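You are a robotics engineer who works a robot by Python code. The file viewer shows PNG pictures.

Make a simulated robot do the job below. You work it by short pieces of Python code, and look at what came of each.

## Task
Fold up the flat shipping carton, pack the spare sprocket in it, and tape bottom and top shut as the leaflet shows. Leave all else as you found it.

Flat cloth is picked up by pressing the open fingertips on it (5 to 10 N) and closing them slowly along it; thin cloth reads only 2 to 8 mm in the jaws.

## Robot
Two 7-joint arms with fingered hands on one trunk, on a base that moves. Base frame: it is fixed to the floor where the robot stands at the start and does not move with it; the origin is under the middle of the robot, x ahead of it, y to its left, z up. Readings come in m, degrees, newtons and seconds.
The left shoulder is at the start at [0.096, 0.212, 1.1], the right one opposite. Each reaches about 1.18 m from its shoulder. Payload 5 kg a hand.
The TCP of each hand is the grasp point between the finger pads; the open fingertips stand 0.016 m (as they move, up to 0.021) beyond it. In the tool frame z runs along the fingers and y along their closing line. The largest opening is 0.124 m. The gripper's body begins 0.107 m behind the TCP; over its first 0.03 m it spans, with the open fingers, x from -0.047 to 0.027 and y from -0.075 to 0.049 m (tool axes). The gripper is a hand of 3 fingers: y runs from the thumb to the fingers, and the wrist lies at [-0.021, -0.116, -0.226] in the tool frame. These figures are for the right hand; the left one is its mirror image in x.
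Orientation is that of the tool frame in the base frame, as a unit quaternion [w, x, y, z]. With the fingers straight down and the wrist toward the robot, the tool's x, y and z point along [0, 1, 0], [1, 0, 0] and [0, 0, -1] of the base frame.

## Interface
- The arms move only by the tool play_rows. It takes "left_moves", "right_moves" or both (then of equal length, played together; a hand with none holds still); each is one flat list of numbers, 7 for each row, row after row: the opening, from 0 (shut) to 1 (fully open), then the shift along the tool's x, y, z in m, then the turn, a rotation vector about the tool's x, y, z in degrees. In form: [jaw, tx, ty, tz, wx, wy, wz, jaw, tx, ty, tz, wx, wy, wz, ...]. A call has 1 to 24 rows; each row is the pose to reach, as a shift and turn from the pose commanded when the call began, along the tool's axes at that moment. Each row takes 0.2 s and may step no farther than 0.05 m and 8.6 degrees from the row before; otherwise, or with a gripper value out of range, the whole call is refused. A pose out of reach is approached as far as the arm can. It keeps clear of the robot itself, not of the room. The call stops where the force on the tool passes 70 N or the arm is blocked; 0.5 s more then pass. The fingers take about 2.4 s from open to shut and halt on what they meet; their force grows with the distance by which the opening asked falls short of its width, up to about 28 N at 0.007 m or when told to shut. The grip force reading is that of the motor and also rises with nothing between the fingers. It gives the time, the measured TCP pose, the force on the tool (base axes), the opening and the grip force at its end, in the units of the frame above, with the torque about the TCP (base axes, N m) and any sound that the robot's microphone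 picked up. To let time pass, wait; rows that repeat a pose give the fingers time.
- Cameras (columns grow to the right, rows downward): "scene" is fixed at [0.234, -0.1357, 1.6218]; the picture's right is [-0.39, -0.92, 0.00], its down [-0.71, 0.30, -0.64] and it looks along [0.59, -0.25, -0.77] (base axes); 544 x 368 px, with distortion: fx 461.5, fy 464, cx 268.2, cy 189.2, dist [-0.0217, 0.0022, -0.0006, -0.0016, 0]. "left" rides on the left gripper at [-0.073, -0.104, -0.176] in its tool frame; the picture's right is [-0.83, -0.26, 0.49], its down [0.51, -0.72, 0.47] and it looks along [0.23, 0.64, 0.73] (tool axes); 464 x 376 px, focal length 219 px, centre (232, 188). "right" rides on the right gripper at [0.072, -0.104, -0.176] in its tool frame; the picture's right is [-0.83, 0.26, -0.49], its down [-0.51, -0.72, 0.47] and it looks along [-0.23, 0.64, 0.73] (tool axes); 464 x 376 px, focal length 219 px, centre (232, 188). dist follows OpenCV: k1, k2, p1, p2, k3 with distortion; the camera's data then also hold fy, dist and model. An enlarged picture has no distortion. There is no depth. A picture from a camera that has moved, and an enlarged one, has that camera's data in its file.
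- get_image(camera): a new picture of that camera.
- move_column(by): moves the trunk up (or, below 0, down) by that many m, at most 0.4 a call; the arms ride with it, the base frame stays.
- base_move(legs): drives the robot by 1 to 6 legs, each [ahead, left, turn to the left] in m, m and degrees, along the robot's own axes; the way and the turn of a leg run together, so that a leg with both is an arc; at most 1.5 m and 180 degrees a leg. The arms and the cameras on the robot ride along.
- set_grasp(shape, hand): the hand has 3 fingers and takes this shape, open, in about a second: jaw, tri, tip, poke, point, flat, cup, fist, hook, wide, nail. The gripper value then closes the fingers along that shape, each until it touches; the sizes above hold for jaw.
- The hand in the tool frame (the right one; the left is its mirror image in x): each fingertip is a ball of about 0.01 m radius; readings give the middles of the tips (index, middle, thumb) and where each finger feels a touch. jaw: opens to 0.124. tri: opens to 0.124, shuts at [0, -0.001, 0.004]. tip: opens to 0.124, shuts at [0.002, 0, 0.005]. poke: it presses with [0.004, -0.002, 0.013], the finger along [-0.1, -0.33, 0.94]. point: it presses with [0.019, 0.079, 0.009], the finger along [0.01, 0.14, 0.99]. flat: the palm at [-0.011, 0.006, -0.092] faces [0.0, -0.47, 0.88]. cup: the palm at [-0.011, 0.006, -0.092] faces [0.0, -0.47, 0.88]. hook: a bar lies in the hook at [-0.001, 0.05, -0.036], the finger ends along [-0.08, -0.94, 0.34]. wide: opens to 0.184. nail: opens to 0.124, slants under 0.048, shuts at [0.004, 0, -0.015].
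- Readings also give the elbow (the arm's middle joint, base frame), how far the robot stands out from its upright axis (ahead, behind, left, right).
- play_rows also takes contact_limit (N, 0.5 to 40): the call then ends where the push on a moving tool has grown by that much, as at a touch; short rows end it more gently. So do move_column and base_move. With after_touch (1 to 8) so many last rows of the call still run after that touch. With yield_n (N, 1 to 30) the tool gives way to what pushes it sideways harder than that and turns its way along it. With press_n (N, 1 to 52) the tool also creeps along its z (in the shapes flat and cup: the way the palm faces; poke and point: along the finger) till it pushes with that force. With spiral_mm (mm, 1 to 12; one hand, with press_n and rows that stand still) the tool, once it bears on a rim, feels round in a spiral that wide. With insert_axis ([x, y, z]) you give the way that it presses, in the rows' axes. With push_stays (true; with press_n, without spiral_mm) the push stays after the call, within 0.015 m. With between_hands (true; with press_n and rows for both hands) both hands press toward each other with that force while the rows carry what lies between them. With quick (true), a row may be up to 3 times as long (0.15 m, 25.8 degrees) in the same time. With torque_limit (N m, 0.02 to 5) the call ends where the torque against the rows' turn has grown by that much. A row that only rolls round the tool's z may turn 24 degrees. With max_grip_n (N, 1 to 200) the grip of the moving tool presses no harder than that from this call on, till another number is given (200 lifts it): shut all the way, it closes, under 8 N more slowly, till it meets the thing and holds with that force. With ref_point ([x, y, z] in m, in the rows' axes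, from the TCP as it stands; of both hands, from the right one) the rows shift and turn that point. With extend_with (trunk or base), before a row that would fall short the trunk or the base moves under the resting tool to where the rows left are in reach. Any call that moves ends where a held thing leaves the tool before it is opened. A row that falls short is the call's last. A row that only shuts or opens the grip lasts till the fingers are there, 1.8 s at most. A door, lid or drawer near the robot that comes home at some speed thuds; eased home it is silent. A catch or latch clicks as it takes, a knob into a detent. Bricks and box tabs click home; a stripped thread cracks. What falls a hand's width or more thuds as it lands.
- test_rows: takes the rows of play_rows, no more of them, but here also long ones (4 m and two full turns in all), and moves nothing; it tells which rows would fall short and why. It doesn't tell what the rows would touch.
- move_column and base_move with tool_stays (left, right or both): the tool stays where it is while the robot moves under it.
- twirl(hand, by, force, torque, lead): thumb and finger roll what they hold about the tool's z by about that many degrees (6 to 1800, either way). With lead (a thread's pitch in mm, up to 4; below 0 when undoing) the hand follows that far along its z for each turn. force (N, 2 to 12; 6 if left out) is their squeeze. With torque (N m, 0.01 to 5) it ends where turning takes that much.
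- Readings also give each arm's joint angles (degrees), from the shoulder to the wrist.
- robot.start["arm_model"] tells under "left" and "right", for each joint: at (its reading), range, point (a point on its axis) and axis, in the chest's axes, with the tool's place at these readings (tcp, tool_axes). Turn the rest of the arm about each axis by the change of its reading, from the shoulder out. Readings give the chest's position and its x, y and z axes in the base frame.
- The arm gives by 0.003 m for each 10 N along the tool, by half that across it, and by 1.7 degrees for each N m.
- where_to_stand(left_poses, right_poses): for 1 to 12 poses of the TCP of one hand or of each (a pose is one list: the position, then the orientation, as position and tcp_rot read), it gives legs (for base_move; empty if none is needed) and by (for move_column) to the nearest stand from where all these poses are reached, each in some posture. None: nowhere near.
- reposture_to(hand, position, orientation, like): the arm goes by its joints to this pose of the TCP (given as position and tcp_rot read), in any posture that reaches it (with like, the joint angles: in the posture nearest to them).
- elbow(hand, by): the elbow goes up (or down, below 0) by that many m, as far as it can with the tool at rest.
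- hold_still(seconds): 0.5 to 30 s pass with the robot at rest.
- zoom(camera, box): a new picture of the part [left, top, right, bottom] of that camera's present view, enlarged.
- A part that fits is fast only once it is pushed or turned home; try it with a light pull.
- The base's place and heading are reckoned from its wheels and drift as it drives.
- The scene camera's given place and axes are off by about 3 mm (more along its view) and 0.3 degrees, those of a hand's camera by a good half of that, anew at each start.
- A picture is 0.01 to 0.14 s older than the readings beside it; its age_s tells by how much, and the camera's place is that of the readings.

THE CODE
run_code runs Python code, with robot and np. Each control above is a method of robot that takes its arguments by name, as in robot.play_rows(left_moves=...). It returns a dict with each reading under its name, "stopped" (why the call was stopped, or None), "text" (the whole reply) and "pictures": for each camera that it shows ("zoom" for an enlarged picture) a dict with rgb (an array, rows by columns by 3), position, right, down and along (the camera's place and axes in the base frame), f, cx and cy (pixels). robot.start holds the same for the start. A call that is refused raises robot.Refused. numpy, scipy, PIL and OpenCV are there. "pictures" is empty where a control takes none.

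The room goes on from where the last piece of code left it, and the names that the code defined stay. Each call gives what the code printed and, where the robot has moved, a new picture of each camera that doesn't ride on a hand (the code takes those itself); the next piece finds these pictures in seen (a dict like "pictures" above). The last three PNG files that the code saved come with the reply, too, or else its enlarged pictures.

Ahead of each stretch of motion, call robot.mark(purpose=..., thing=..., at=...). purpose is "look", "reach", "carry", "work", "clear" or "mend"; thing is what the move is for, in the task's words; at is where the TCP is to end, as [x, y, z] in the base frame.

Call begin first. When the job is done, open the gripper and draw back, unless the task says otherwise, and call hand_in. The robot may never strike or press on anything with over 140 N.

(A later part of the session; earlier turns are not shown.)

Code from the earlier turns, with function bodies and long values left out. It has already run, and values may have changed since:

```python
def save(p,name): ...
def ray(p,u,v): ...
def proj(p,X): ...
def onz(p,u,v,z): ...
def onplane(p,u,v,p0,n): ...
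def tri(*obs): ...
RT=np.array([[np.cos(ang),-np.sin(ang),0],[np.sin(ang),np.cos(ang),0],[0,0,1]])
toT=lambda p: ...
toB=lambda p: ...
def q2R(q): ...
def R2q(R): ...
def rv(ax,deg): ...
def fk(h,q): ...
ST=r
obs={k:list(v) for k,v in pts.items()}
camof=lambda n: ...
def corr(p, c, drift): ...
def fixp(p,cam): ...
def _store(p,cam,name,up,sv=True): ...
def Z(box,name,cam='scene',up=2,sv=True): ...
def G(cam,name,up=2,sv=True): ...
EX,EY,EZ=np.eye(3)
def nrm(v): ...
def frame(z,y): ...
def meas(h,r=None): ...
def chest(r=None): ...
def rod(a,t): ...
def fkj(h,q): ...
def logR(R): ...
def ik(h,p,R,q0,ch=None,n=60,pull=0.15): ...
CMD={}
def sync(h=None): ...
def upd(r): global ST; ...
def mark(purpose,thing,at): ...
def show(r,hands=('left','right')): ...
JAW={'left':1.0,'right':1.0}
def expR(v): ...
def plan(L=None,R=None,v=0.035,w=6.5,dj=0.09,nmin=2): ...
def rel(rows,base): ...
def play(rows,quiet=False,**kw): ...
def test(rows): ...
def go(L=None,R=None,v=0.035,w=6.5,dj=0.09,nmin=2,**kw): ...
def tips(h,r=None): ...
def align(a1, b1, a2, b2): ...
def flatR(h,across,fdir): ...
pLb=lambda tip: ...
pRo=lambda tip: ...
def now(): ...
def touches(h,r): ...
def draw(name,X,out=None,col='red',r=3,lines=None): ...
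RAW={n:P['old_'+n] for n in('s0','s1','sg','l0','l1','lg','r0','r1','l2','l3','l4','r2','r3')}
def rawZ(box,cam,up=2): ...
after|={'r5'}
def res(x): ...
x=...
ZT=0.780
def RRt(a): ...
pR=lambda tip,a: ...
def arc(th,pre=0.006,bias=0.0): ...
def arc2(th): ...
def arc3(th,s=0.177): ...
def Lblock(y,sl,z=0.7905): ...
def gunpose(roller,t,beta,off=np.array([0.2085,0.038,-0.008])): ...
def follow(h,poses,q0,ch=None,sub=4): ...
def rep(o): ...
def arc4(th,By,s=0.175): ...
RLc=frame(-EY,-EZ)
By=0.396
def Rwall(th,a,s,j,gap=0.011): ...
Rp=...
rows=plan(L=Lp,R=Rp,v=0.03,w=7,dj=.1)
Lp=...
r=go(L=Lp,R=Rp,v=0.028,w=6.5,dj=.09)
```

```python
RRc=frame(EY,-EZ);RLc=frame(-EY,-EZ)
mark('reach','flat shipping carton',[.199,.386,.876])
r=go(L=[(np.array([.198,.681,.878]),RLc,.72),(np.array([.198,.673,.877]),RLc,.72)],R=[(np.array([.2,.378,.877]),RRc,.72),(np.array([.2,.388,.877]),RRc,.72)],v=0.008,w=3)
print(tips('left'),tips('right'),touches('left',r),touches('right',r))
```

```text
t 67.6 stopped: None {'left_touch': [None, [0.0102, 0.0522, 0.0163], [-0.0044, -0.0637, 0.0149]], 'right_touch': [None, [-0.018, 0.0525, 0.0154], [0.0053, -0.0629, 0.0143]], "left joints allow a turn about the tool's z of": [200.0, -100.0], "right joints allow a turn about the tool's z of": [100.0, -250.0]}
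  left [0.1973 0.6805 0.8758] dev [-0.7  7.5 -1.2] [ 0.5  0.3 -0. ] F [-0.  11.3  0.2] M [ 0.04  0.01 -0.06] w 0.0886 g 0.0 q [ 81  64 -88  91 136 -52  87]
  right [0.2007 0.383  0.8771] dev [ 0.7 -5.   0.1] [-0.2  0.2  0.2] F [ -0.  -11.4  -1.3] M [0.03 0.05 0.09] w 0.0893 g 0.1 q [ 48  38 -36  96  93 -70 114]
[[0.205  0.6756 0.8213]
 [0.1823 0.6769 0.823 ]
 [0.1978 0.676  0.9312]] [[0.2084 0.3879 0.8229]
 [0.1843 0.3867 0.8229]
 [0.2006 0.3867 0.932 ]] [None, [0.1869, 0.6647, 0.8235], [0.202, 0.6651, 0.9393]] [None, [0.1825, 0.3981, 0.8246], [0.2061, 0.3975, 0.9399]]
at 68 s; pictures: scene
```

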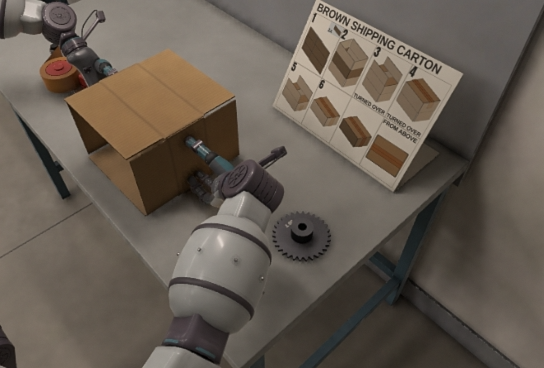

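```python
def carry(c0,keys,base=None):
    # keys: (centre, rotation) of the carried thing; returns waypoints of both hands
    base=base or CMD
    return [[(np.array(c)+Q@(base[h][0]-c0),Q@base[h][1],None) for c,Q in keys] for h in('left','right')]
base={'left':(CMD['left'][0]+[0,.0015,0],CMD['left'][1]),'right':(CMD['right'][0]-[0,.0015,0],CMD['right'][1])}
c0=np.array([.199,.531,.873])
keys=[([.199+.071*f,.531-.03*f,ZT+.093*np.cos(np.radians(90*f))+.143*np.sin(np.radians(90*f))+cl],rv(EY,-90*f)) for f,cl in((0.02,.012),(.2,.02),(.4,.02),(.6,.02),(.8,.018),(1,.010))]
Lp,Rp=carry(c0,keys,base);rows=plan(Lp,Rp,v=.02,w=5.5);test(rows)
rep(follow('left',[x[:2] for x in Lp],ST['left_joint angles']));rep(follow('right',[x[:2] for x in Rp],ST['right_joint angles']))
```

```text
test 19 rows: every row is in reach
left fingertips at the last pose, as now bent (base frame): [[1.232, -0.285, 0.94], [1.232, -0.284, 0.917], [1.196, -0.181, 0.932]]
right fingertips at the last pose, as now bent (base frame): [[0.968, -0.379, 0.942], [0.968, -0.379, 0.918], [0.931, -0.276, 0.933]]
     [ 53.  59. -48.  93. 117. -63.  97.] err 0.000 m 47 elb [-0.23  1.06  1.09] wr [0.17 0.9  1.01]
     [ 44.  58. -34.  98. 109. -58.  91.] err 0.000 m 45 elb [-0.26  1.06  1.07] wr [0.15 0.89 1.04]
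     [ 37.  53. -22. 101. 102. -54.  80.] err 0.000 m 42 elb [-0.28  1.04  1.02] wr [0.14 0.89 1.04]
     [ 31.  44. -12. 101.  98. -51.  64.] err 0.000 m 42 elb [-0.29  0.99  0.97] wr [0.13 0.88 1.02]
     [ 29.  32.  -3.  97.  98. -52.  41.] err 0.000 m 46 elb [-0.3   0.92  0.91] wr [0.13 0.88 0.98]
     [ 30.  20.   4.  89. 103. -57.  12.] err 0.000 m 43 elb [-0.29  0.83  0.87] wr [0.15 0.87 0.91]
     [ 52.  43. -44.  98.  97. -64. 114.] err 0.000 m 46 elb [-0.2  -0.07  1.01] wr [0.18 0.16 1.01]
     [ 51.  46. -42. 103.  93. -56. 107.] err 0.000 m 41 elb [-0.21 -0.09  1.01] wr [0.16 0.16 1.04]
     [ 47.  45. -37. 105.  88. -48.  95.] err 0.000 m 38 elb [-0.23 -0.09  1.  ] wr [0.14 0.15 1.04]
     [ 42.  42. -31. 105.  88. -40.  77.] err 0.000 m 38 elb [-0.25 -0.07  0.97] wr [0.13 0.14 1.02]
     [ 36.  34. -22. 101.  93. -38.  49.] err 0.000 m 43 elb [-0.28 -0.02  0.92] wr [0.14 0.14 0.98]
     [ 32.  20.  -9.  92. 102. -46.  14.] err 0.000 m 43 elb [-0.29  0.08  0.87] wr [0.15 0.13 0.91]
at 68 s; pictures: scene
```

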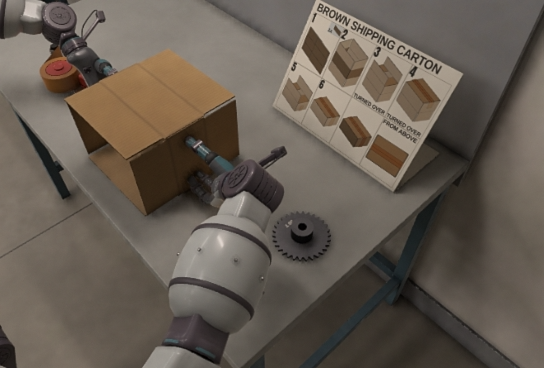

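```python
mark('carry','shipping carton',Rp[-1][0])
r=play(rows);print(touches('left',r),touches('right',r))
Z([60,20,300,230],'s');G('left','l');G('right','r')
```

```text
t 71.9 stopped: None {'left_touch': [[-0.0126, 0.057, 0.0152], [0.0093, 0.0544, 0.0157], [-0.0036, -0.061, 0.0155]], 'right_touch': [[0.0129, 0.0577, 0.0155], [-0.0142, 0.0519, 0.0151], [0.004, -0.0606, 0.0159]], "left joints allow a turn about the tool's z of": [110.0, -180.0], "right joints allow a turn about the tool's z of": [190.0, -150.0]}
  left [0.2664 0.6492 0.9309] dev [ 0.4  4.7 -1.1] [ 0.1 -0.1  0. ] F [ 1.1  7.6 -0.7] M [-0.02 -0.02  0.07] w 0.0893 g 1.0 q [ 35  44 -24  89 140 -36  -6]
  right [0.2657 0.3511 0.9349] dev [-0.3 -5.4  0.9] [-0.2 -0.1 -0.2] F [ 0.1 -8.2 -1.4] M [ 0.01 -0.   -0.02] w 0.0864 g 1.3 q [ 33  24 -13  92 107 -42  13]
[[0.3234, 0.6341, 0.9436], [0.3209, 0.6336, 0.9217], [0.2054, 0.6337, 0.9344]] [[0.3234, 0.3664, 0.9479], [0.3177, 0.366, 0.9208], [0.2051, 0.3673, 0.9387]]
at 72 s; pictures: scene, s.png, l.png, r.png
```

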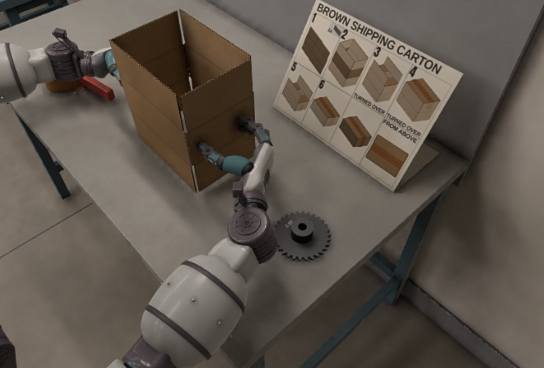

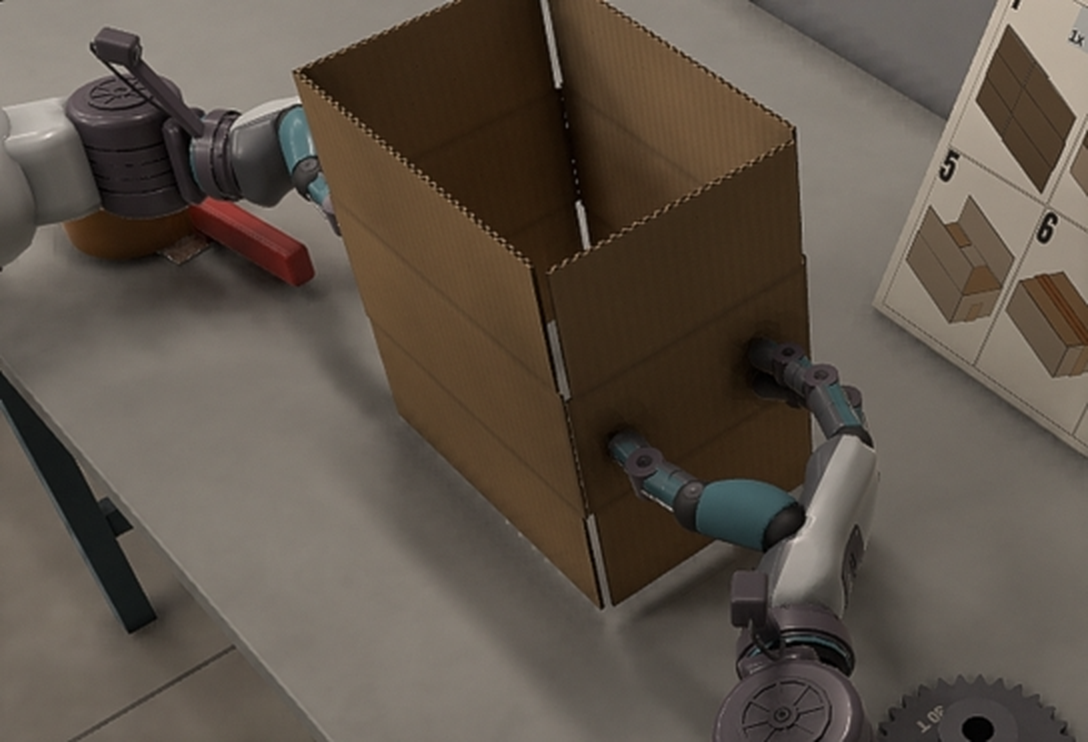

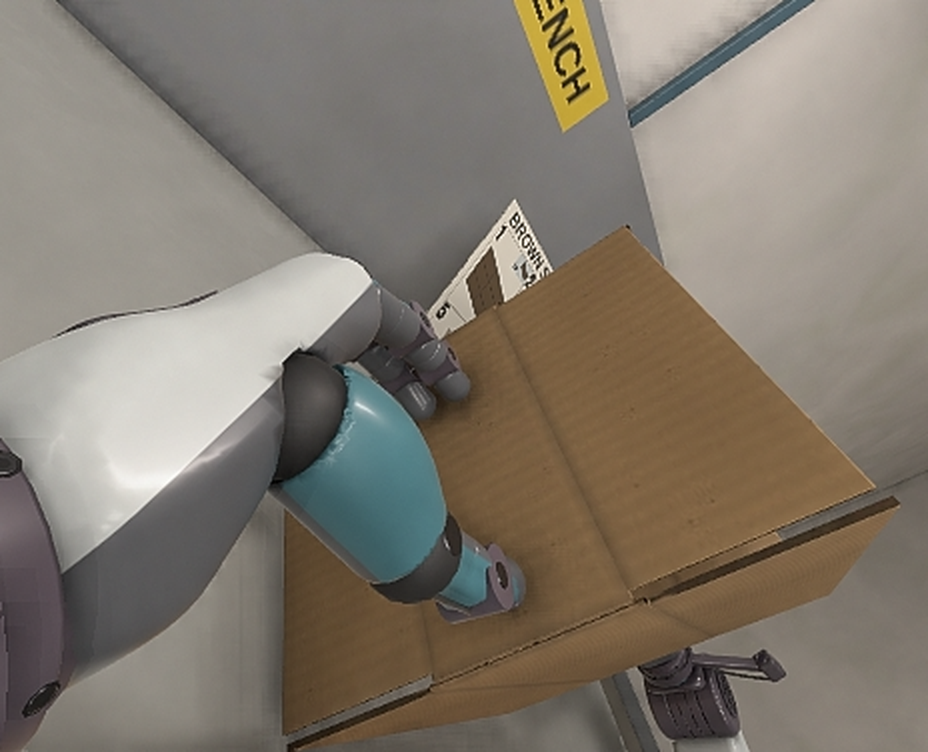

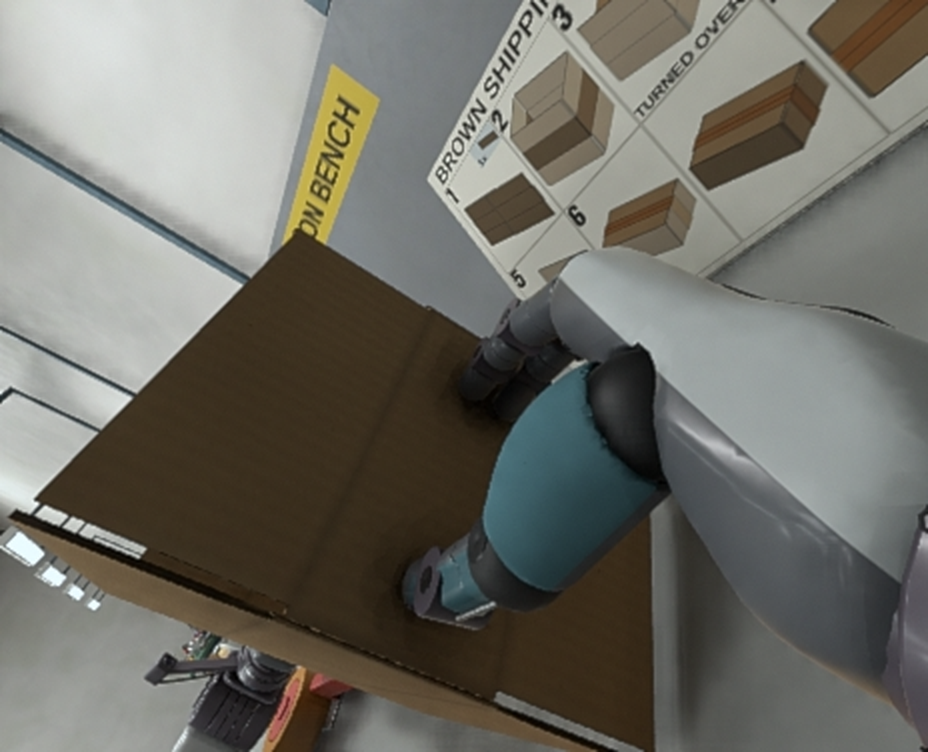

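```python
mark('carry','shipping carton',CMD['right'][0]+[.03,0,-.012])
r=go(L=[(CMD['left'][0]+[.026,0,-.002],),(CMD['left'][0]+[.03,0,-.006],)],R=[(CMD['right'][0]+[.026,0,-.004],),(CMD['right'][0]+[.03,0,-.008],)],v=.012,quiet=True)
r=go(L=[(CMD['left'][0]+[0,0,-.008],)],R=[(CMD['right'][0]+[0,0,-.008],)],v=.002,contact_limit=3)
Z([60,0,300,220],'s')
```

```text
t 74.9 stopped: stopped in row 5 (left hand): the force on the tool changed by as much as was asked; the commanded pose now lies on the row's line, as far along as the tool got {'left_touch': [None, [0.0101, 0.0532, 0.0152], None], 'right_touch': [None, [-0.0102, 0.0538, 0.0159], None], "left joints allow a turn about the tool's z of": [100.0, -160.0], "right joints allow a turn about the tool's z of": [170.0, -110.0], 'stopped in row 5 (left hand)': "the force on the tool changed by as much as was asked; the commanded pose now lies on the row's line, as far along as the tool got"}
  left [0.2975 0.6501 0.9209] dev [0. 0. 0.] [0. 0. 0.] F [-0.2  1.2  0.2] M [ 0.04 -0.    0.03] w 0.0899 g 0.9 q [ 39  41 -26  83 140 -38  -7]
  right [0.2952 0.3515 0.9227] dev [0. 0. 0.] [0. 0. 0.] F [ 0.1 -0.9 -0.4] M [ 0.    0.04 -0.04] w 0.0873 g 1.0 q [ 36  22 -13  86 108 -44  10]
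at 75 s; pictures: scene, s.png
```

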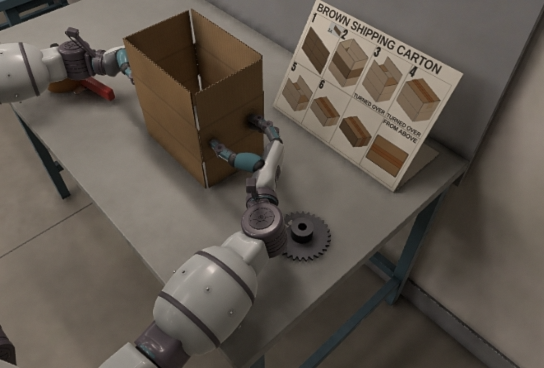

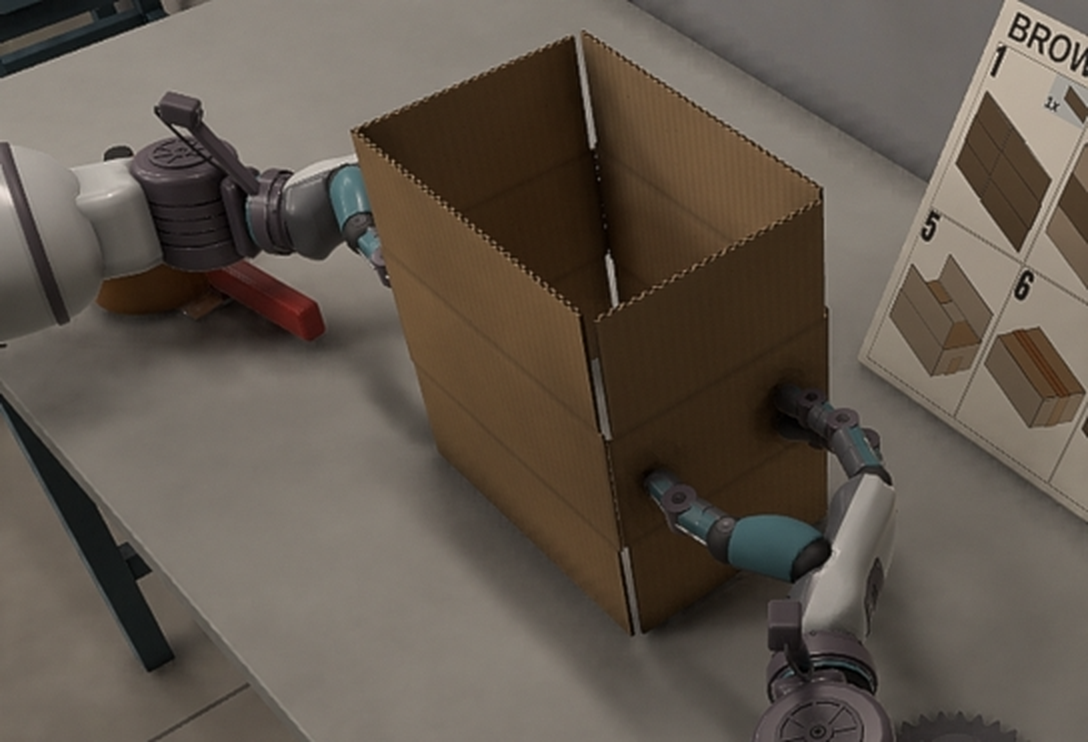

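```python
print('bottom',onz('s',632,634,.78),onz('s',643,632,.78),onz('s',438,452,.78))
for z in(1.063,):
    print('top',[onz('s',u,v,z).round(4) for u,v in[(581,314),(597,319),(822,196),(821,189),(583,32),(573,38),(358,130),(352,132)]])
print('rim',[onz('s',u,v,.973).round(4) for u,v in[(607,438),(828,309),(596,148)]])
Z([100,30,480,376],'l','left',2);G('right','r')
```

```text
bottom [0.2145 0.378  0.78  ] [0.2214 0.3742 0.78  ] [0.2167 0.632  0.78  ]
top [array([0.2154, 0.3782, 1.063 ]), array([0.2195, 0.3684, 1.063 ]), array([0.3949, 0.371 , 1.063 ]), array([0.3994, 0.377 , 1.063 ]), array([0.4038, 0.6323, 1.063 ]), array([0.3937, 0.6305, 1.063 ]), array([0.2216, 0.6311, 1.063 ]), array([0.2175, 0.6317, 1.063 ])]
rim [array([0.2148, 0.3703, 0.973 ]), array([0.3995, 0.3718, 0.973 ]), array([0.4002, 0.6309, 0.973 ])]
Traceback (most recent call last):
  File "code47", line 6, in <module>
    Z([100,30,480,376],'l','left',2);G('right','r')
    ~^^^^^^^^^^^^^^^^^^^^^^^^^^^^^^^
  File "code15", line 12, in Z
    def Z(box,name,cam='scene',up=2,sv=True): return _store(robot.zoom(camera=cam,box=[int(b) for b in box])['pictures']['zoom'],cam,name,up,sv)
                                                            ~~~~~~~~~~^^^^^^^^^^^^^^^^^^^^^^^^^^^^^^^^^^^^^^
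Refused: 480 is not a number from 0 to 464
at 75 s; pictures: none, as the robot has not moved
```

```python
Z([180,90,300,190],'s');draw('s',tips('right'),r=18)
G('left','l');G('right','r')
print(tips('right'),touches('right',r),touches('left',r))
```

```text
[[0.3489 0.3555 0.9308]
 [0.3486 0.355  0.9062]
 [0.2418 0.3561 0.9226]] [None, [0.3491, 0.3672, 0.9126], None] [None, [0.3507, 0.6349, 0.9107], None]
at 75 s; pictures: s.png, l.png, r.png
```

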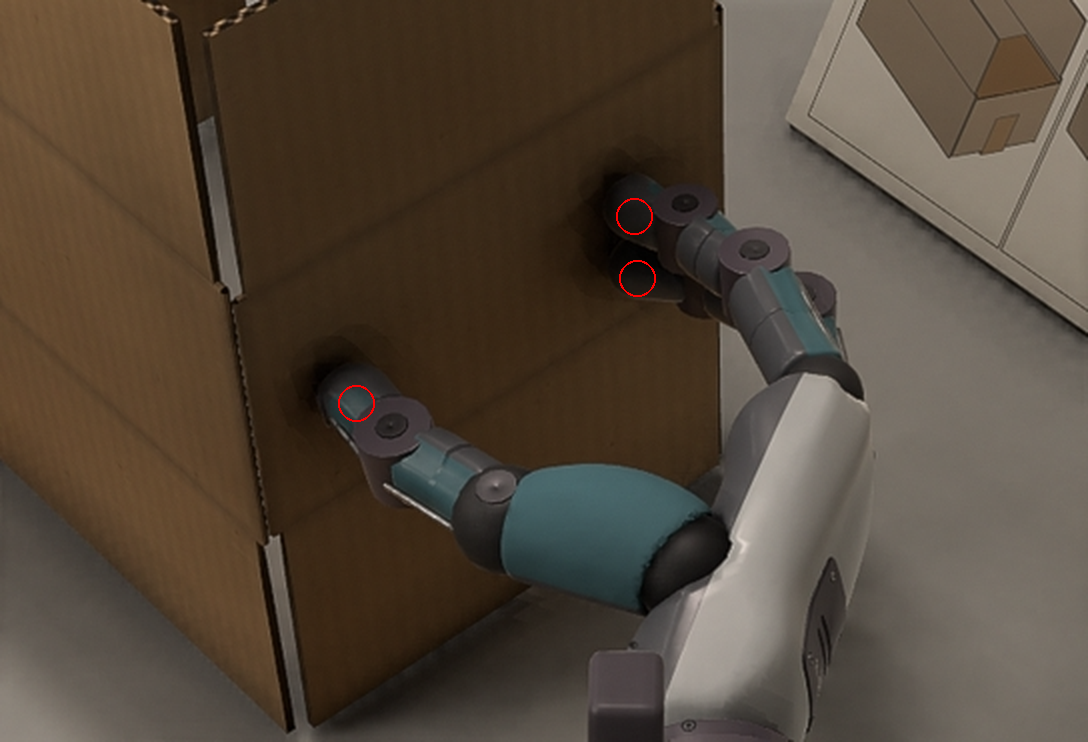

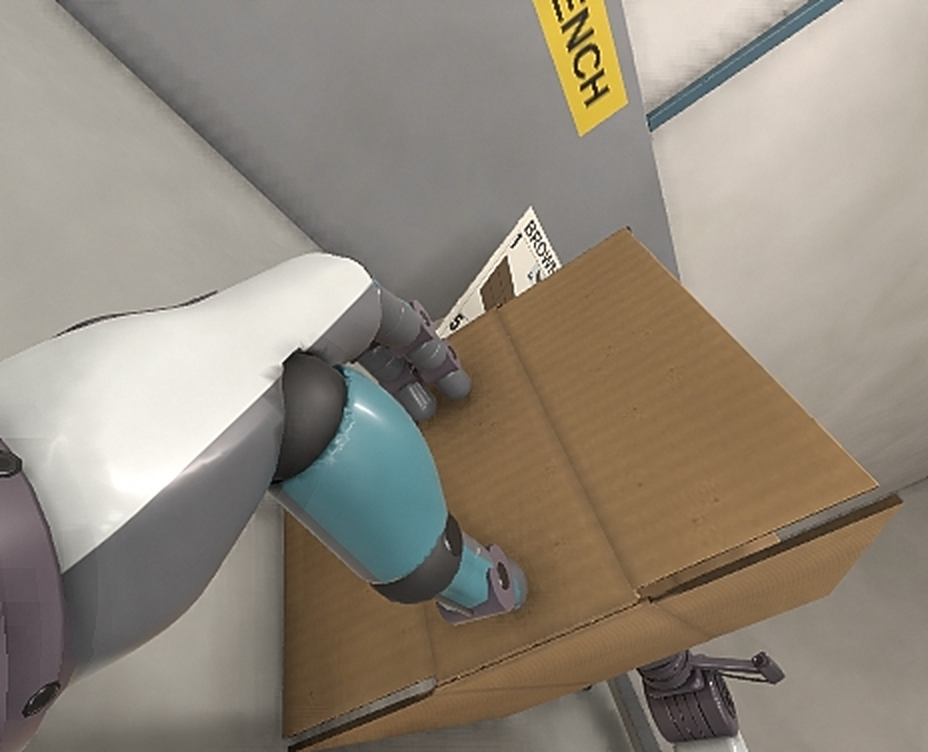

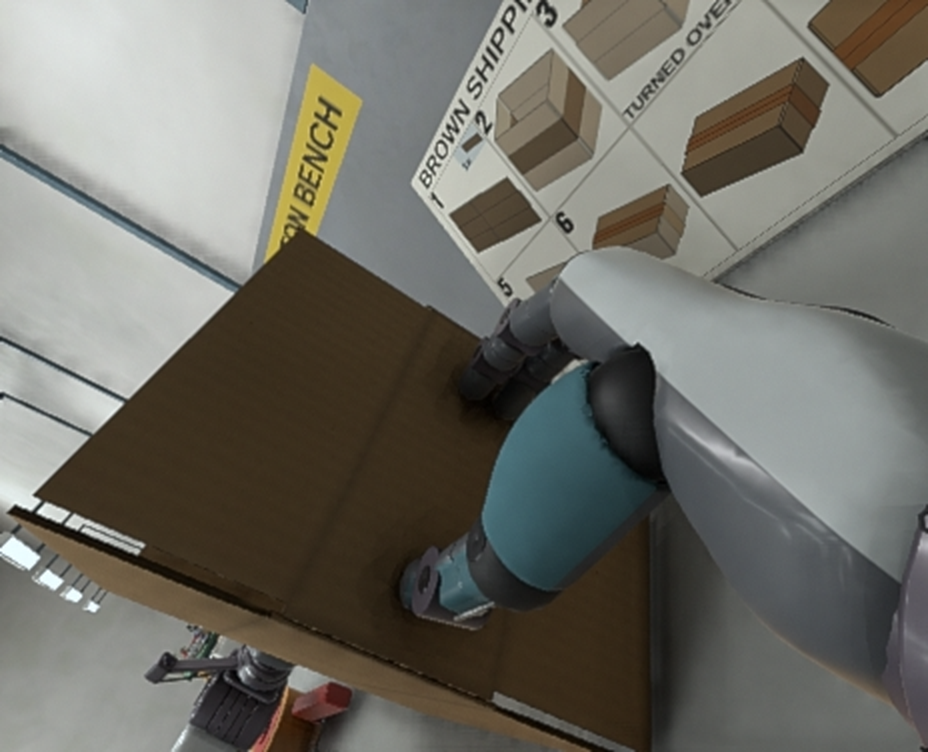

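```python
for uv in[(300,229),(37,496),(428,307),(284,612),(493,692)]: print('R',onplane('r',*uv,[0,.3672,0],EY))
for uv in[(627,229),(877,486),(499,308),(639,596),(432,678)]: print('L',onplane('l',*uv,[0,.6349,0],EY))
for uv in[(207,35),(235,301),(281,535),(312,725),(719,8)]: print('S',onplane('s',*uv,[0,.3672,0],EY))
```

```text
R [0.3928 0.3672 1.059 ]
R [0.218  0.3672 1.0578]
R [0.3957 0.3672 0.9715]
R [0.2146 0.3672 0.9674]
R [0.2169 0.3672 0.8723]
L [0.395  0.6349 1.0567]
L [0.224  0.6349 1.0568]
L [0.3969 0.6349 0.9686]
L [0.221  0.6349 0.9681]
L [0.2224 0.6349 0.8711]
S [0.2175 0.3672 1.0631]
S [0.2133 0.3672 0.9729]
S [0.2163 0.3672 0.8764]
S [0.2168 0.3672 0.7879]
S [0.3945 0.3672 0.9782]
at 75 s; pictures: none, as the robot has not moved
```

```python
RAW['s6']=rawZ([180,90,300,190],'scene');RAW['s7']=rawZ([60,0,300,220],'scene')
for n,c in(('l6','left'),('r6','right')):
    p=dict(robot.get_image(camera=c)['pictures'][c]);p['up']=2;RAW[n]=p
after|={'l6','r6'}
new={'Rtn':[('r6',37,496),('s6',207,35)],'Rtf':[('r6',300,229),('s7',822,196)],'Rrf':[('r6',428,307),('s6',719,8)],'Rrn':[('r6',284,612),('s6',235,301)],'Rln':[('r6',493,692),('s6',281,535)],
'Ltf':[('l6',627,229),('s7',573,38)],'Ltn':[('l6',877,486),('s7',358,130)]}
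obs.update(new);names=list(obs)
x=np.r_[x,np.array([toB(v) for v in([.218,.367,1.058],[.393,.367,1.058],[.396,.367,.97],[.215,.367,.968],[.217,.367,.872],[.395,.635,1.057],[.224,.635,1.057])]).ravel()]
TR=toB(tips('right'));res_old=res
def res(x):
    o=res_old(x);X=x[21:].reshape(-1,3);D=dict(zip(names,X));c=corr(RAW['s6'],x[0:6],x[18:21])
    e=list((proj(c,TR[[0,2]])-[[634,204],[352,396]]).ravel()/3)
    e+=[(toT(D[k])[1]-.3672)/.001 for k in('Rrf','Rrn','Rln')]+[(toT(D[k])[1]-.3672)/.002 for k in('Rtn','Rtf')]+[(toT(D[k])[1]-.6349)/.002 for k in('Ltf','Ltn')]
    return np.r_[o,e]
for it in range(4):
    r0=res(x);J=np.array([(res(x+1e-5*e)-r0)/1e-5 for e in np.eye(len(x))]).T
    w=1/np.sqrt(np.maximum(1,np.abs(r0)/1.5));x=x-np.linalg.lstsq(J*w[:,None],r0*w,rcond=None)[0]
print(np.sqrt(np.mean(r0**2)),r0[-19:].round(1));print(x[:18].reshape(3,6),x[18:21])
CS={'scene':x[0:6].copy(),'left':x[6:12].copy(),'right':x[12:18].copy()};DR=x[18:21].copy()
XP={k:toT(X) for k,X in zip(names,x[21:].reshape(-1,3))}
for k in names[14:]: print(k,XP[k])
```

```text
0.6617775382752791 [-2.5 -0.8 -2.2 -1.9 -0.5 -0.6 -1.1 -0.4 -0.5  1.6  0.4  0.3  0.8  0.8  0.2  0.4  0.8 -0.8 -0.1]
[[ 0.0028  0.0033  0.0003  0.0046 -0.0033  0.0039]
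 [-0.0001 -0.0012 -0.0041 -0.0019 -0.0029 -0.001 ]
 [-0.0004 -0.001  -0.0005 -0.0025 -0.0025 -0.0006]] [0.0002 0.0003 0.0025]
hub [0.285  0.125  0.8152]
table corner [-0.0011 -0.0003  0.7779]
leaf TL [0.6804 0.4851 1.0439]
leaf BR [0.5342 0.0633 0.7828]
roller top [0.1966 1.1013 0.8339]
hub top [0.1553 0.9849 0.8371]
plate corner [0.1538 0.9058 0.7826]
blade tip [0.1736 1.0836 0.8344]
blade root [0.1838 1.0769 0.8342]
handle end centre [0.2162 0.8071 0.806 ]
handle end top near [0.2075 0.8057 0.82  ]
handle end top far [0.2242 0.8099 0.8213]
handle root top near [0.1842 0.9236 0.8245]
handle root top far [0.1999 0.9271 0.8246]
handle end bot near [0.2059 0.8033 0.7928]
Rtn [0.2193 0.3679 1.0584]
Rtf [0.3946 0.3689 1.0599]
Rrf [0.3963 0.368  0.9731]
Rrn [0.2154 0.368  0.9681]
Rln [0.2176 0.3674 0.8732]
Ltf [0.3964 0.6334 1.0576]
Ltn [0.2246 0.6347 1.057 ]
at 75 s; pictures: 136_zoom.png, 137_zoom.png
```

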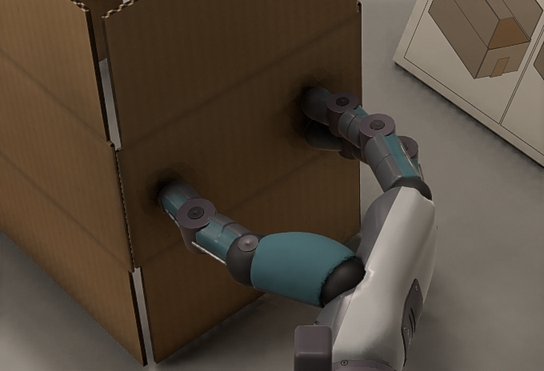

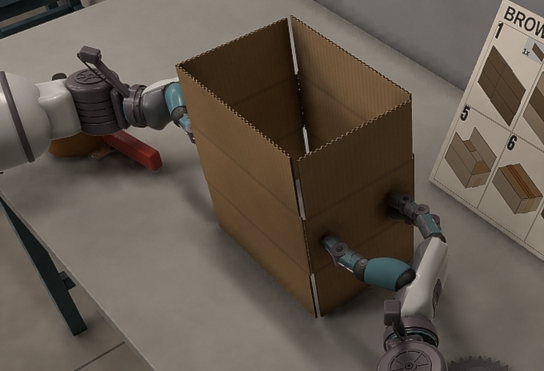

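```python
BX,BY,RIM=0.3075,0.501,0.970
def shortflap(h,phi,s,a,gap=0.012,j=0.72,rim=None,bx=None,by=None):
    rim=RIM if rim is None else rim;bx=BX if bx is None else bx;by=BY if by is None else by
    sg=1 if h=='right' else -1;i=np.array([0,sg,0.]);t=np.radians(phi);a=np.radians(a)
    tip=np.array([bx,by-sg*0.132,rim])+s*(np.sin(t)*i+np.cos(t)*EZ)+gap*(-np.cos(t)*i+np.sin(t)*EZ)
    R_=frame(np.cos(a)*i-np.sin(a)*EZ,np.sin(a)*i+np.cos(a)*EZ)
    return (tip-R_@[-0.003*sg,0.0105+0.061*j,0.005],R_,j)
W={}
for h,sg in(('left',-1),('right',1)):
    W[h]=[(CMD[h][0]+[0,-sg*.022,.012],),shortflap(h,0,.072,42,.03)]
rows=plan(W['left'],W['right'],v=.03,w=7);test(rows)
for h in W: rep(follow(h,[CMD[h],W[h][1][:2]]+[shortflap(h,*k)[:2] for k in((0,.072,42),(45,.07,55),(90,.068,68),(122,.066,80))],ST[h+'_joint angles']))
for h in W: print(np.array([[(p+R@t)[1] for t in np.array(ST[h+'_fingertips'])] for p,R,j in rows[h]]).round(3).T)
```

```text
test 17 rows: every row is in reach
left fingertips at the last pose, as now bent (base frame): [[1.245, -0.254, 1.042], [1.254, -0.277, 1.043], [1.317, -0.238, 0.962]]
right fingertips at the last pose, as now bent (base frame): [[0.94, -0.365, 1.04], [0.948, -0.388, 1.042], [0.875, -0.397, 0.962]]
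     [ 34.  21.   3.  83. 104. -57.   9.] err 0.000 m 43 elb [-0.26  0.83  0.88] wr [0.18 0.88 0.9 ]
     [ 60.  32. -11.  65. 119. -94. -78.] err 0.000 m 21 elb [-0.11  0.91  1.01] wr [0.33 0.95 1.07]
     [ 60.  34. -17.  67. 123. -90. -79.] err 0.000 m 25 elb [-0.11  0.92  1.01] wr [0.33 0.93 1.07]
     [ 64.  37. -27.  75. 115. -83. -73.] err 0.000 m 32 elb [-0.1   0.93  1.04] wr [0.33 0.86 1.12]
     [ 68.  39. -38.  78. 108. -78. -69.] err 0.000 m 36 elb [-0.09  0.94  1.06] wr [0.33 0.81 1.13]
     [ 75.  42. -50.  80. 103. -76. -65.] err 0.000 m 39 elb [-0.08  0.96  1.1 ] wr [0.33 0.78 1.14]
     [ 35.  17.  -7.  87. 101. -49.  12.] err 0.000 m 39 elb [-0.26  0.1   0.87] wr [0.18 0.13 0.9 ]
     [ 60.  25. -15.  71. 114. -87. -75.] err 0.000 m 27 elb [-0.11  0.04  0.99] wr [0.33 0.05 1.07]
     [ 61.  27. -21.  72. 118. -83. -75.] err 0.000 m 31 elb [-0.11  0.03  0.99] wr [0.33 0.07 1.07]
     [ 65.  29. -31.  78. 110. -78. -68.] err 0.000 m 37 elb [-0.09  0.02  1.02] wr [0.33 0.14 1.12]
     [ 71.  31. -43.  79. 103. -74. -63.] err 0.000 m 41 elb [-0.07  0.01  1.05] wr [0.33 0.19 1.13]
     [ 77.  33. -54.  80.  99. -72. -58.] err 0.000 m 42 elb [-0.05 -0.    1.09] wr [0.33 0.22 1.14]
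[[0.653 0.668 0.671 0.672 0.673 0.674 0.674 0.673 0.672 0.671 0.67  0.669 0.667 0.666 0.665 0.664 0.663]
 [0.654 0.669 0.672 0.675 0.676 0.677 0.678 0.678 0.677 0.676 0.675 0.673 0.671 0.669 0.667 0.665 0.665]
 [0.654 0.669 0.676 0.683 0.69  0.696 0.702 0.708 0.713 0.718 0.722 0.726 0.729 0.732 0.735 0.736 0.737]]
[[0.348 0.333 0.331 0.329 0.328 0.328 0.328 0.328 0.329 0.33  0.331 0.333 0.334 0.335 0.337 0.338 0.338]
 [0.347 0.332 0.329 0.327 0.325 0.324 0.324 0.324 0.324 0.326 0.327 0.329 0.331 0.333 0.335 0.337 0.337]
 [0.348 0.333 0.326 0.319 0.312 0.306 0.3   0.295 0.29  0.285 0.281 0.277 0.274 0.271 0.268 0.267 0.266]]
at 75 s; pictures: scene
```

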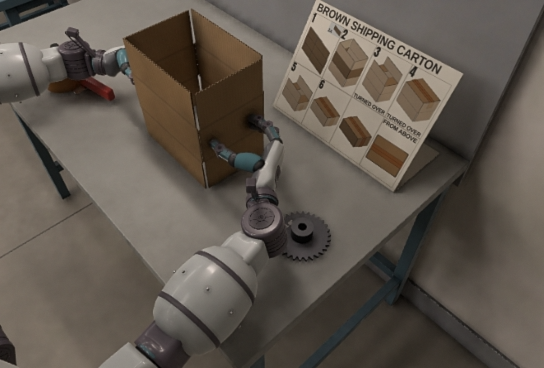

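```python
mark('reach','short flaps of the carton',W['right'][-1][0])
r=play(rows,quiet=True)
ks=[(0,.072,43),(22,.071,49),(45,.07,55),(68,.069,62),(90,.068,68)]
mark('work','short flaps of the carton',shortflap('right',*ks[-1])[0])
r=go([shortflap('left',*k) for k in ks],[shortflap('right',*k) for k in ks],v=.012,w=4)
print(touches('left',r),touches('right',r))
Z([60,0,300,220],'s');G('left','l');G('right','r')
```

```text
t 81.5 stopped: None {'left_touch': [None, [0.0127, 0.0547, 0.0156], None], 'right_touch': [None, [-0.0137, 0.0564, 0.0165], None], "left joints allow a turn about the tool's z of": [110.0, -220.0], "right joints allow a turn about the tool's z of": [140.0, -120.0]}
  left [0.3038 0.616  0.9687] dev [-0.7 -1.4  2.5] [-0.2 -0.2  0.3] F [0.7 0.9 2.5] M [-0.13 -0.04  0.08] w 0.0926 g 0.0 q [ 66  37 -33  79 105 -81 -68]
  right [0.3047 0.3851 0.9654] dev [ 0.2  0.4 -0.8] [ 0.2 -0.1 -0.2] F [ 0.  -1.5  3.2] M [ 0.13 -0.02 -0.06] w 0.0891 g 0.2 q [ 64  22 -26  79  90 -85 -62]
[None, [0.3168, 0.5595, 0.975], None] [None, [0.3186, 0.4435, 0.9715], None]
at 81 s; pictures: scene, s.png, l.png, r.png
```

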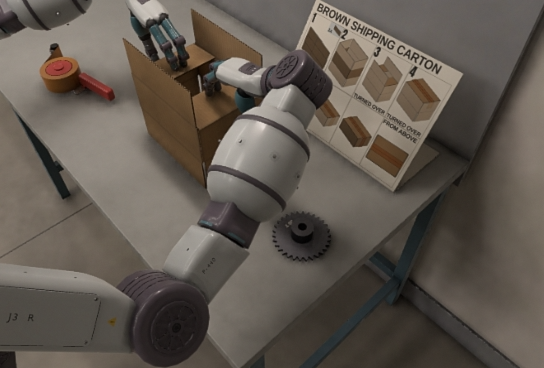

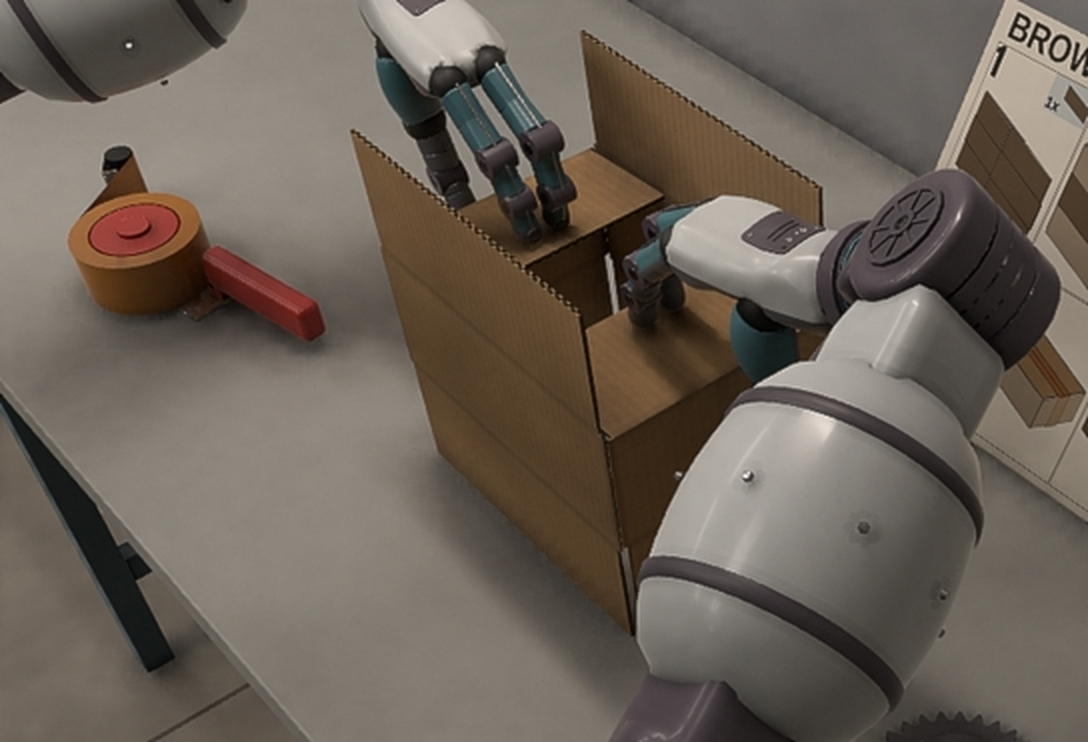

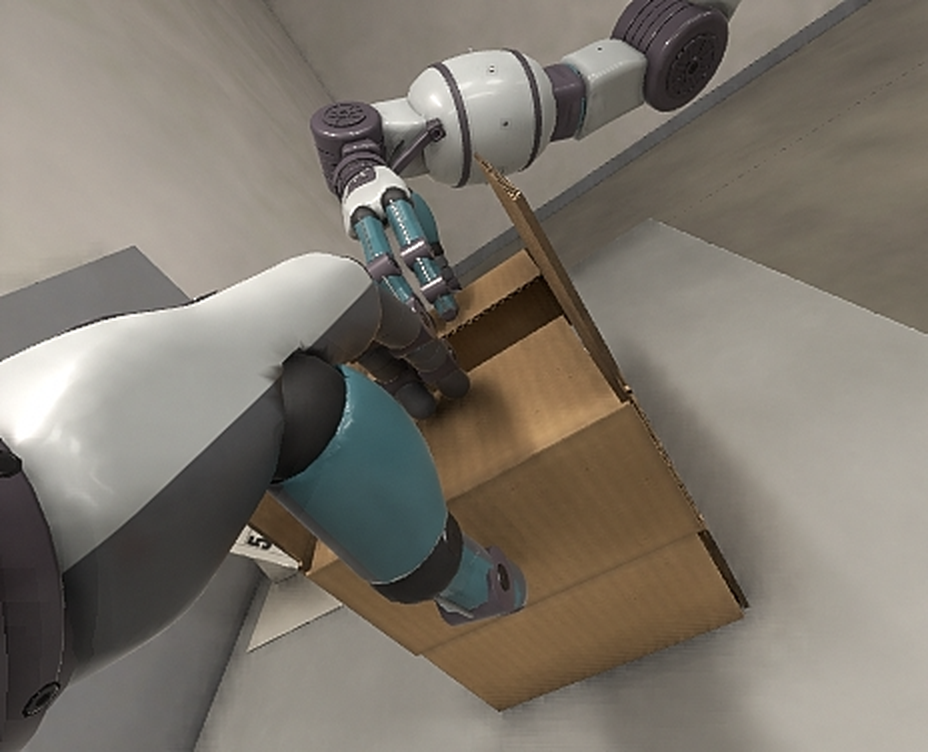

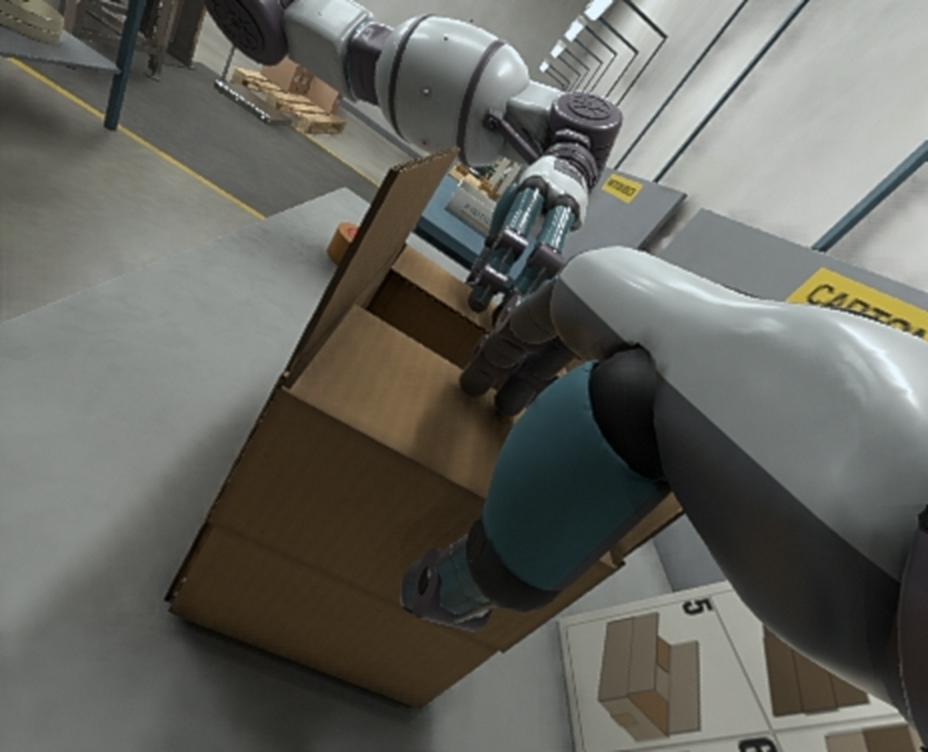

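```python
ks=[(105,.068,75),(120,.068,82)]
mark('work','short flaps of the carton',shortflap('right',*ks[-1])[0])
r=go([shortflap('left',*k) for k in ks],[shortflap('right',*k) for k in ks],v=.005,w=3,contact_limit=5)
print(touches('left',r),touches('right',r))
for i in range(3):
    r=upd(robot.hold_still(seconds=1.2));print(r['time'],np.array(r['right_mean force'])@RT,np.array(r['left_mean force'])@RT)
Z([60,0,300,220],'s')
```

```text
t 83.4 stopped: None {'left_touch': [[-0.0086, 0.0504, 0.0125], [0.0168, 0.0542, 0.0156], None], 'right_touch': [None, [-0.0159, 0.0525, 0.0166], None], "left joints allow a turn about the tool's z of": [120.0, -210.0], "right joints allow a turn about the tool's z of": [140.0, -120.0]}
  left [0.3031 0.621  0.9455] dev [-1.4 -1.7  1.7] [-0.5 -0.1 -0.2] F [ 0.2 -0.2  3.4] M [-0.15 -0.   -0.04] w 0.092 g 0.0 q [ 70  38 -41  81  95 -82 -62]
  right [0.3054 0.3793 0.9421] dev [ 0.9  0.  -1.7] [-0.  -0.1 -0.4] F [1.6 0.8 2.4] M [ 0.12 -0.06 -0.03] w 0.0882 g 0.1 q [ 68  23 -34  80  81 -87 -57]
[[0.2943, 0.5693, 0.9406], [0.3197, 0.5651, 0.9381], None] [None, [0.3218, 0.4335, 0.933], None]
84.6 [-0.3375  1.2879  2.4   ] [-0.3112 -0.9932  2.56  ]
85.8 [-0.611   0.9075  1.66  ] [ 0.6809 -0.89    2.24  ]
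87.0 [-0.4338  0.6003  1.84  ] [-0.1229 -0.9116  1.9   ]
at 87 s; pictures: scene, s.png
```

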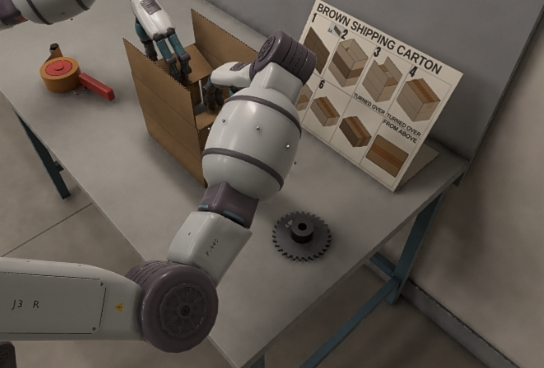

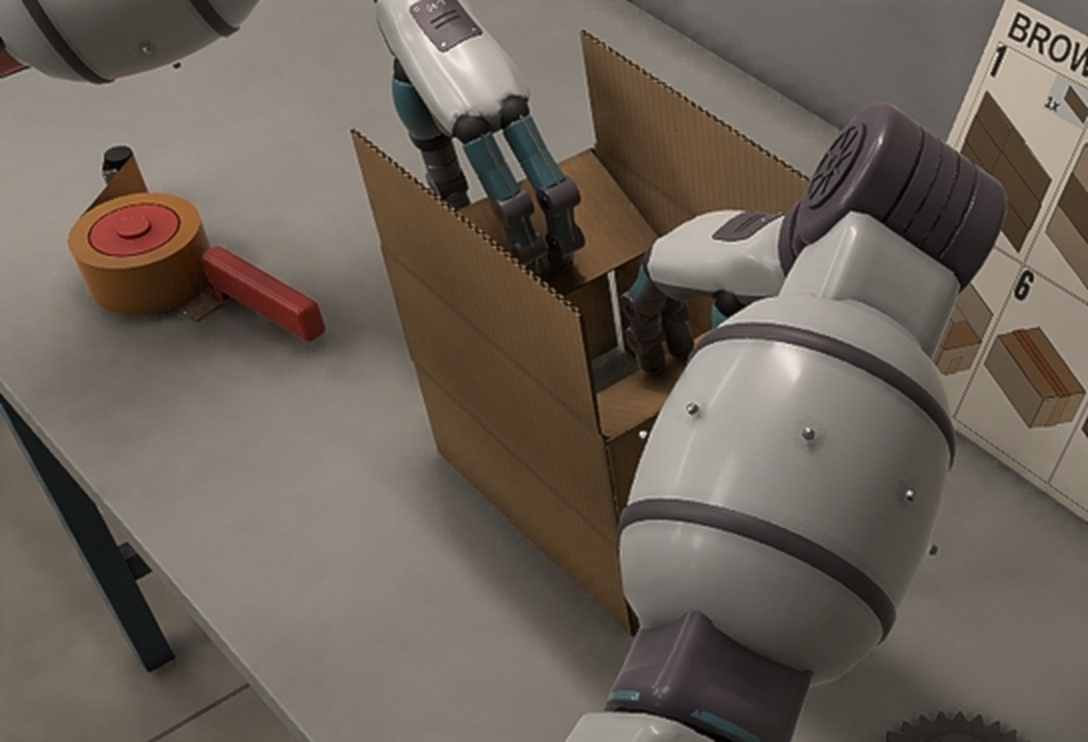

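```python
r=upd(robot.hold_still(seconds=2.0));print(r['time'],np.array(r['right_mean force'])@RT,np.array(r['left_mean force'])@RT)
ks=[(100,.068,80),(72,.068,80),(55,.085,82,.04)]
mark('clear','short flaps of the carton',shortflap('right',*ks[-1])[0])
r=go([shortflap('left',*k) for k in ks],[shortflap('right',*k) for k in ks],v=.02,w=5)
Z([60,0,300,220],'s');G('left','l');G('right','r')
```

```text
89.0 [-0.188  0.396  2.24 ] [ 0.099  -0.8845  2.11  ]
t 90.8 stopped: None {"left joints allow a turn about the tool's z of": [120.0, -210.0], "right joints allow a turn about the tool's z of": [210.0, -130.0]}
  left [0.3039 0.6411 1.0491] dev [-0.6  0.2  0.2] [-0.2 -0.2  0. ] F [ 0.  -0.2 -0.9] M [-0.01  0.01 -0.01] w 0.0915 g 0.1 q [ 77  40 -39  83  98 -88 -57]
  right [0.3054 0.3617 1.0488] dev [ 0.9  0.6 -0.1] [ 0.2 -0.2 -0.3] F [ 0.3 -1.   0.1] M [ 0.03 -0.03  0.01] w 0.0883 g 0.0 q [ 74  24 -31  83  85 -93 -51]
at 91 s; pictures: scene, s.png, l.png, r.png
```

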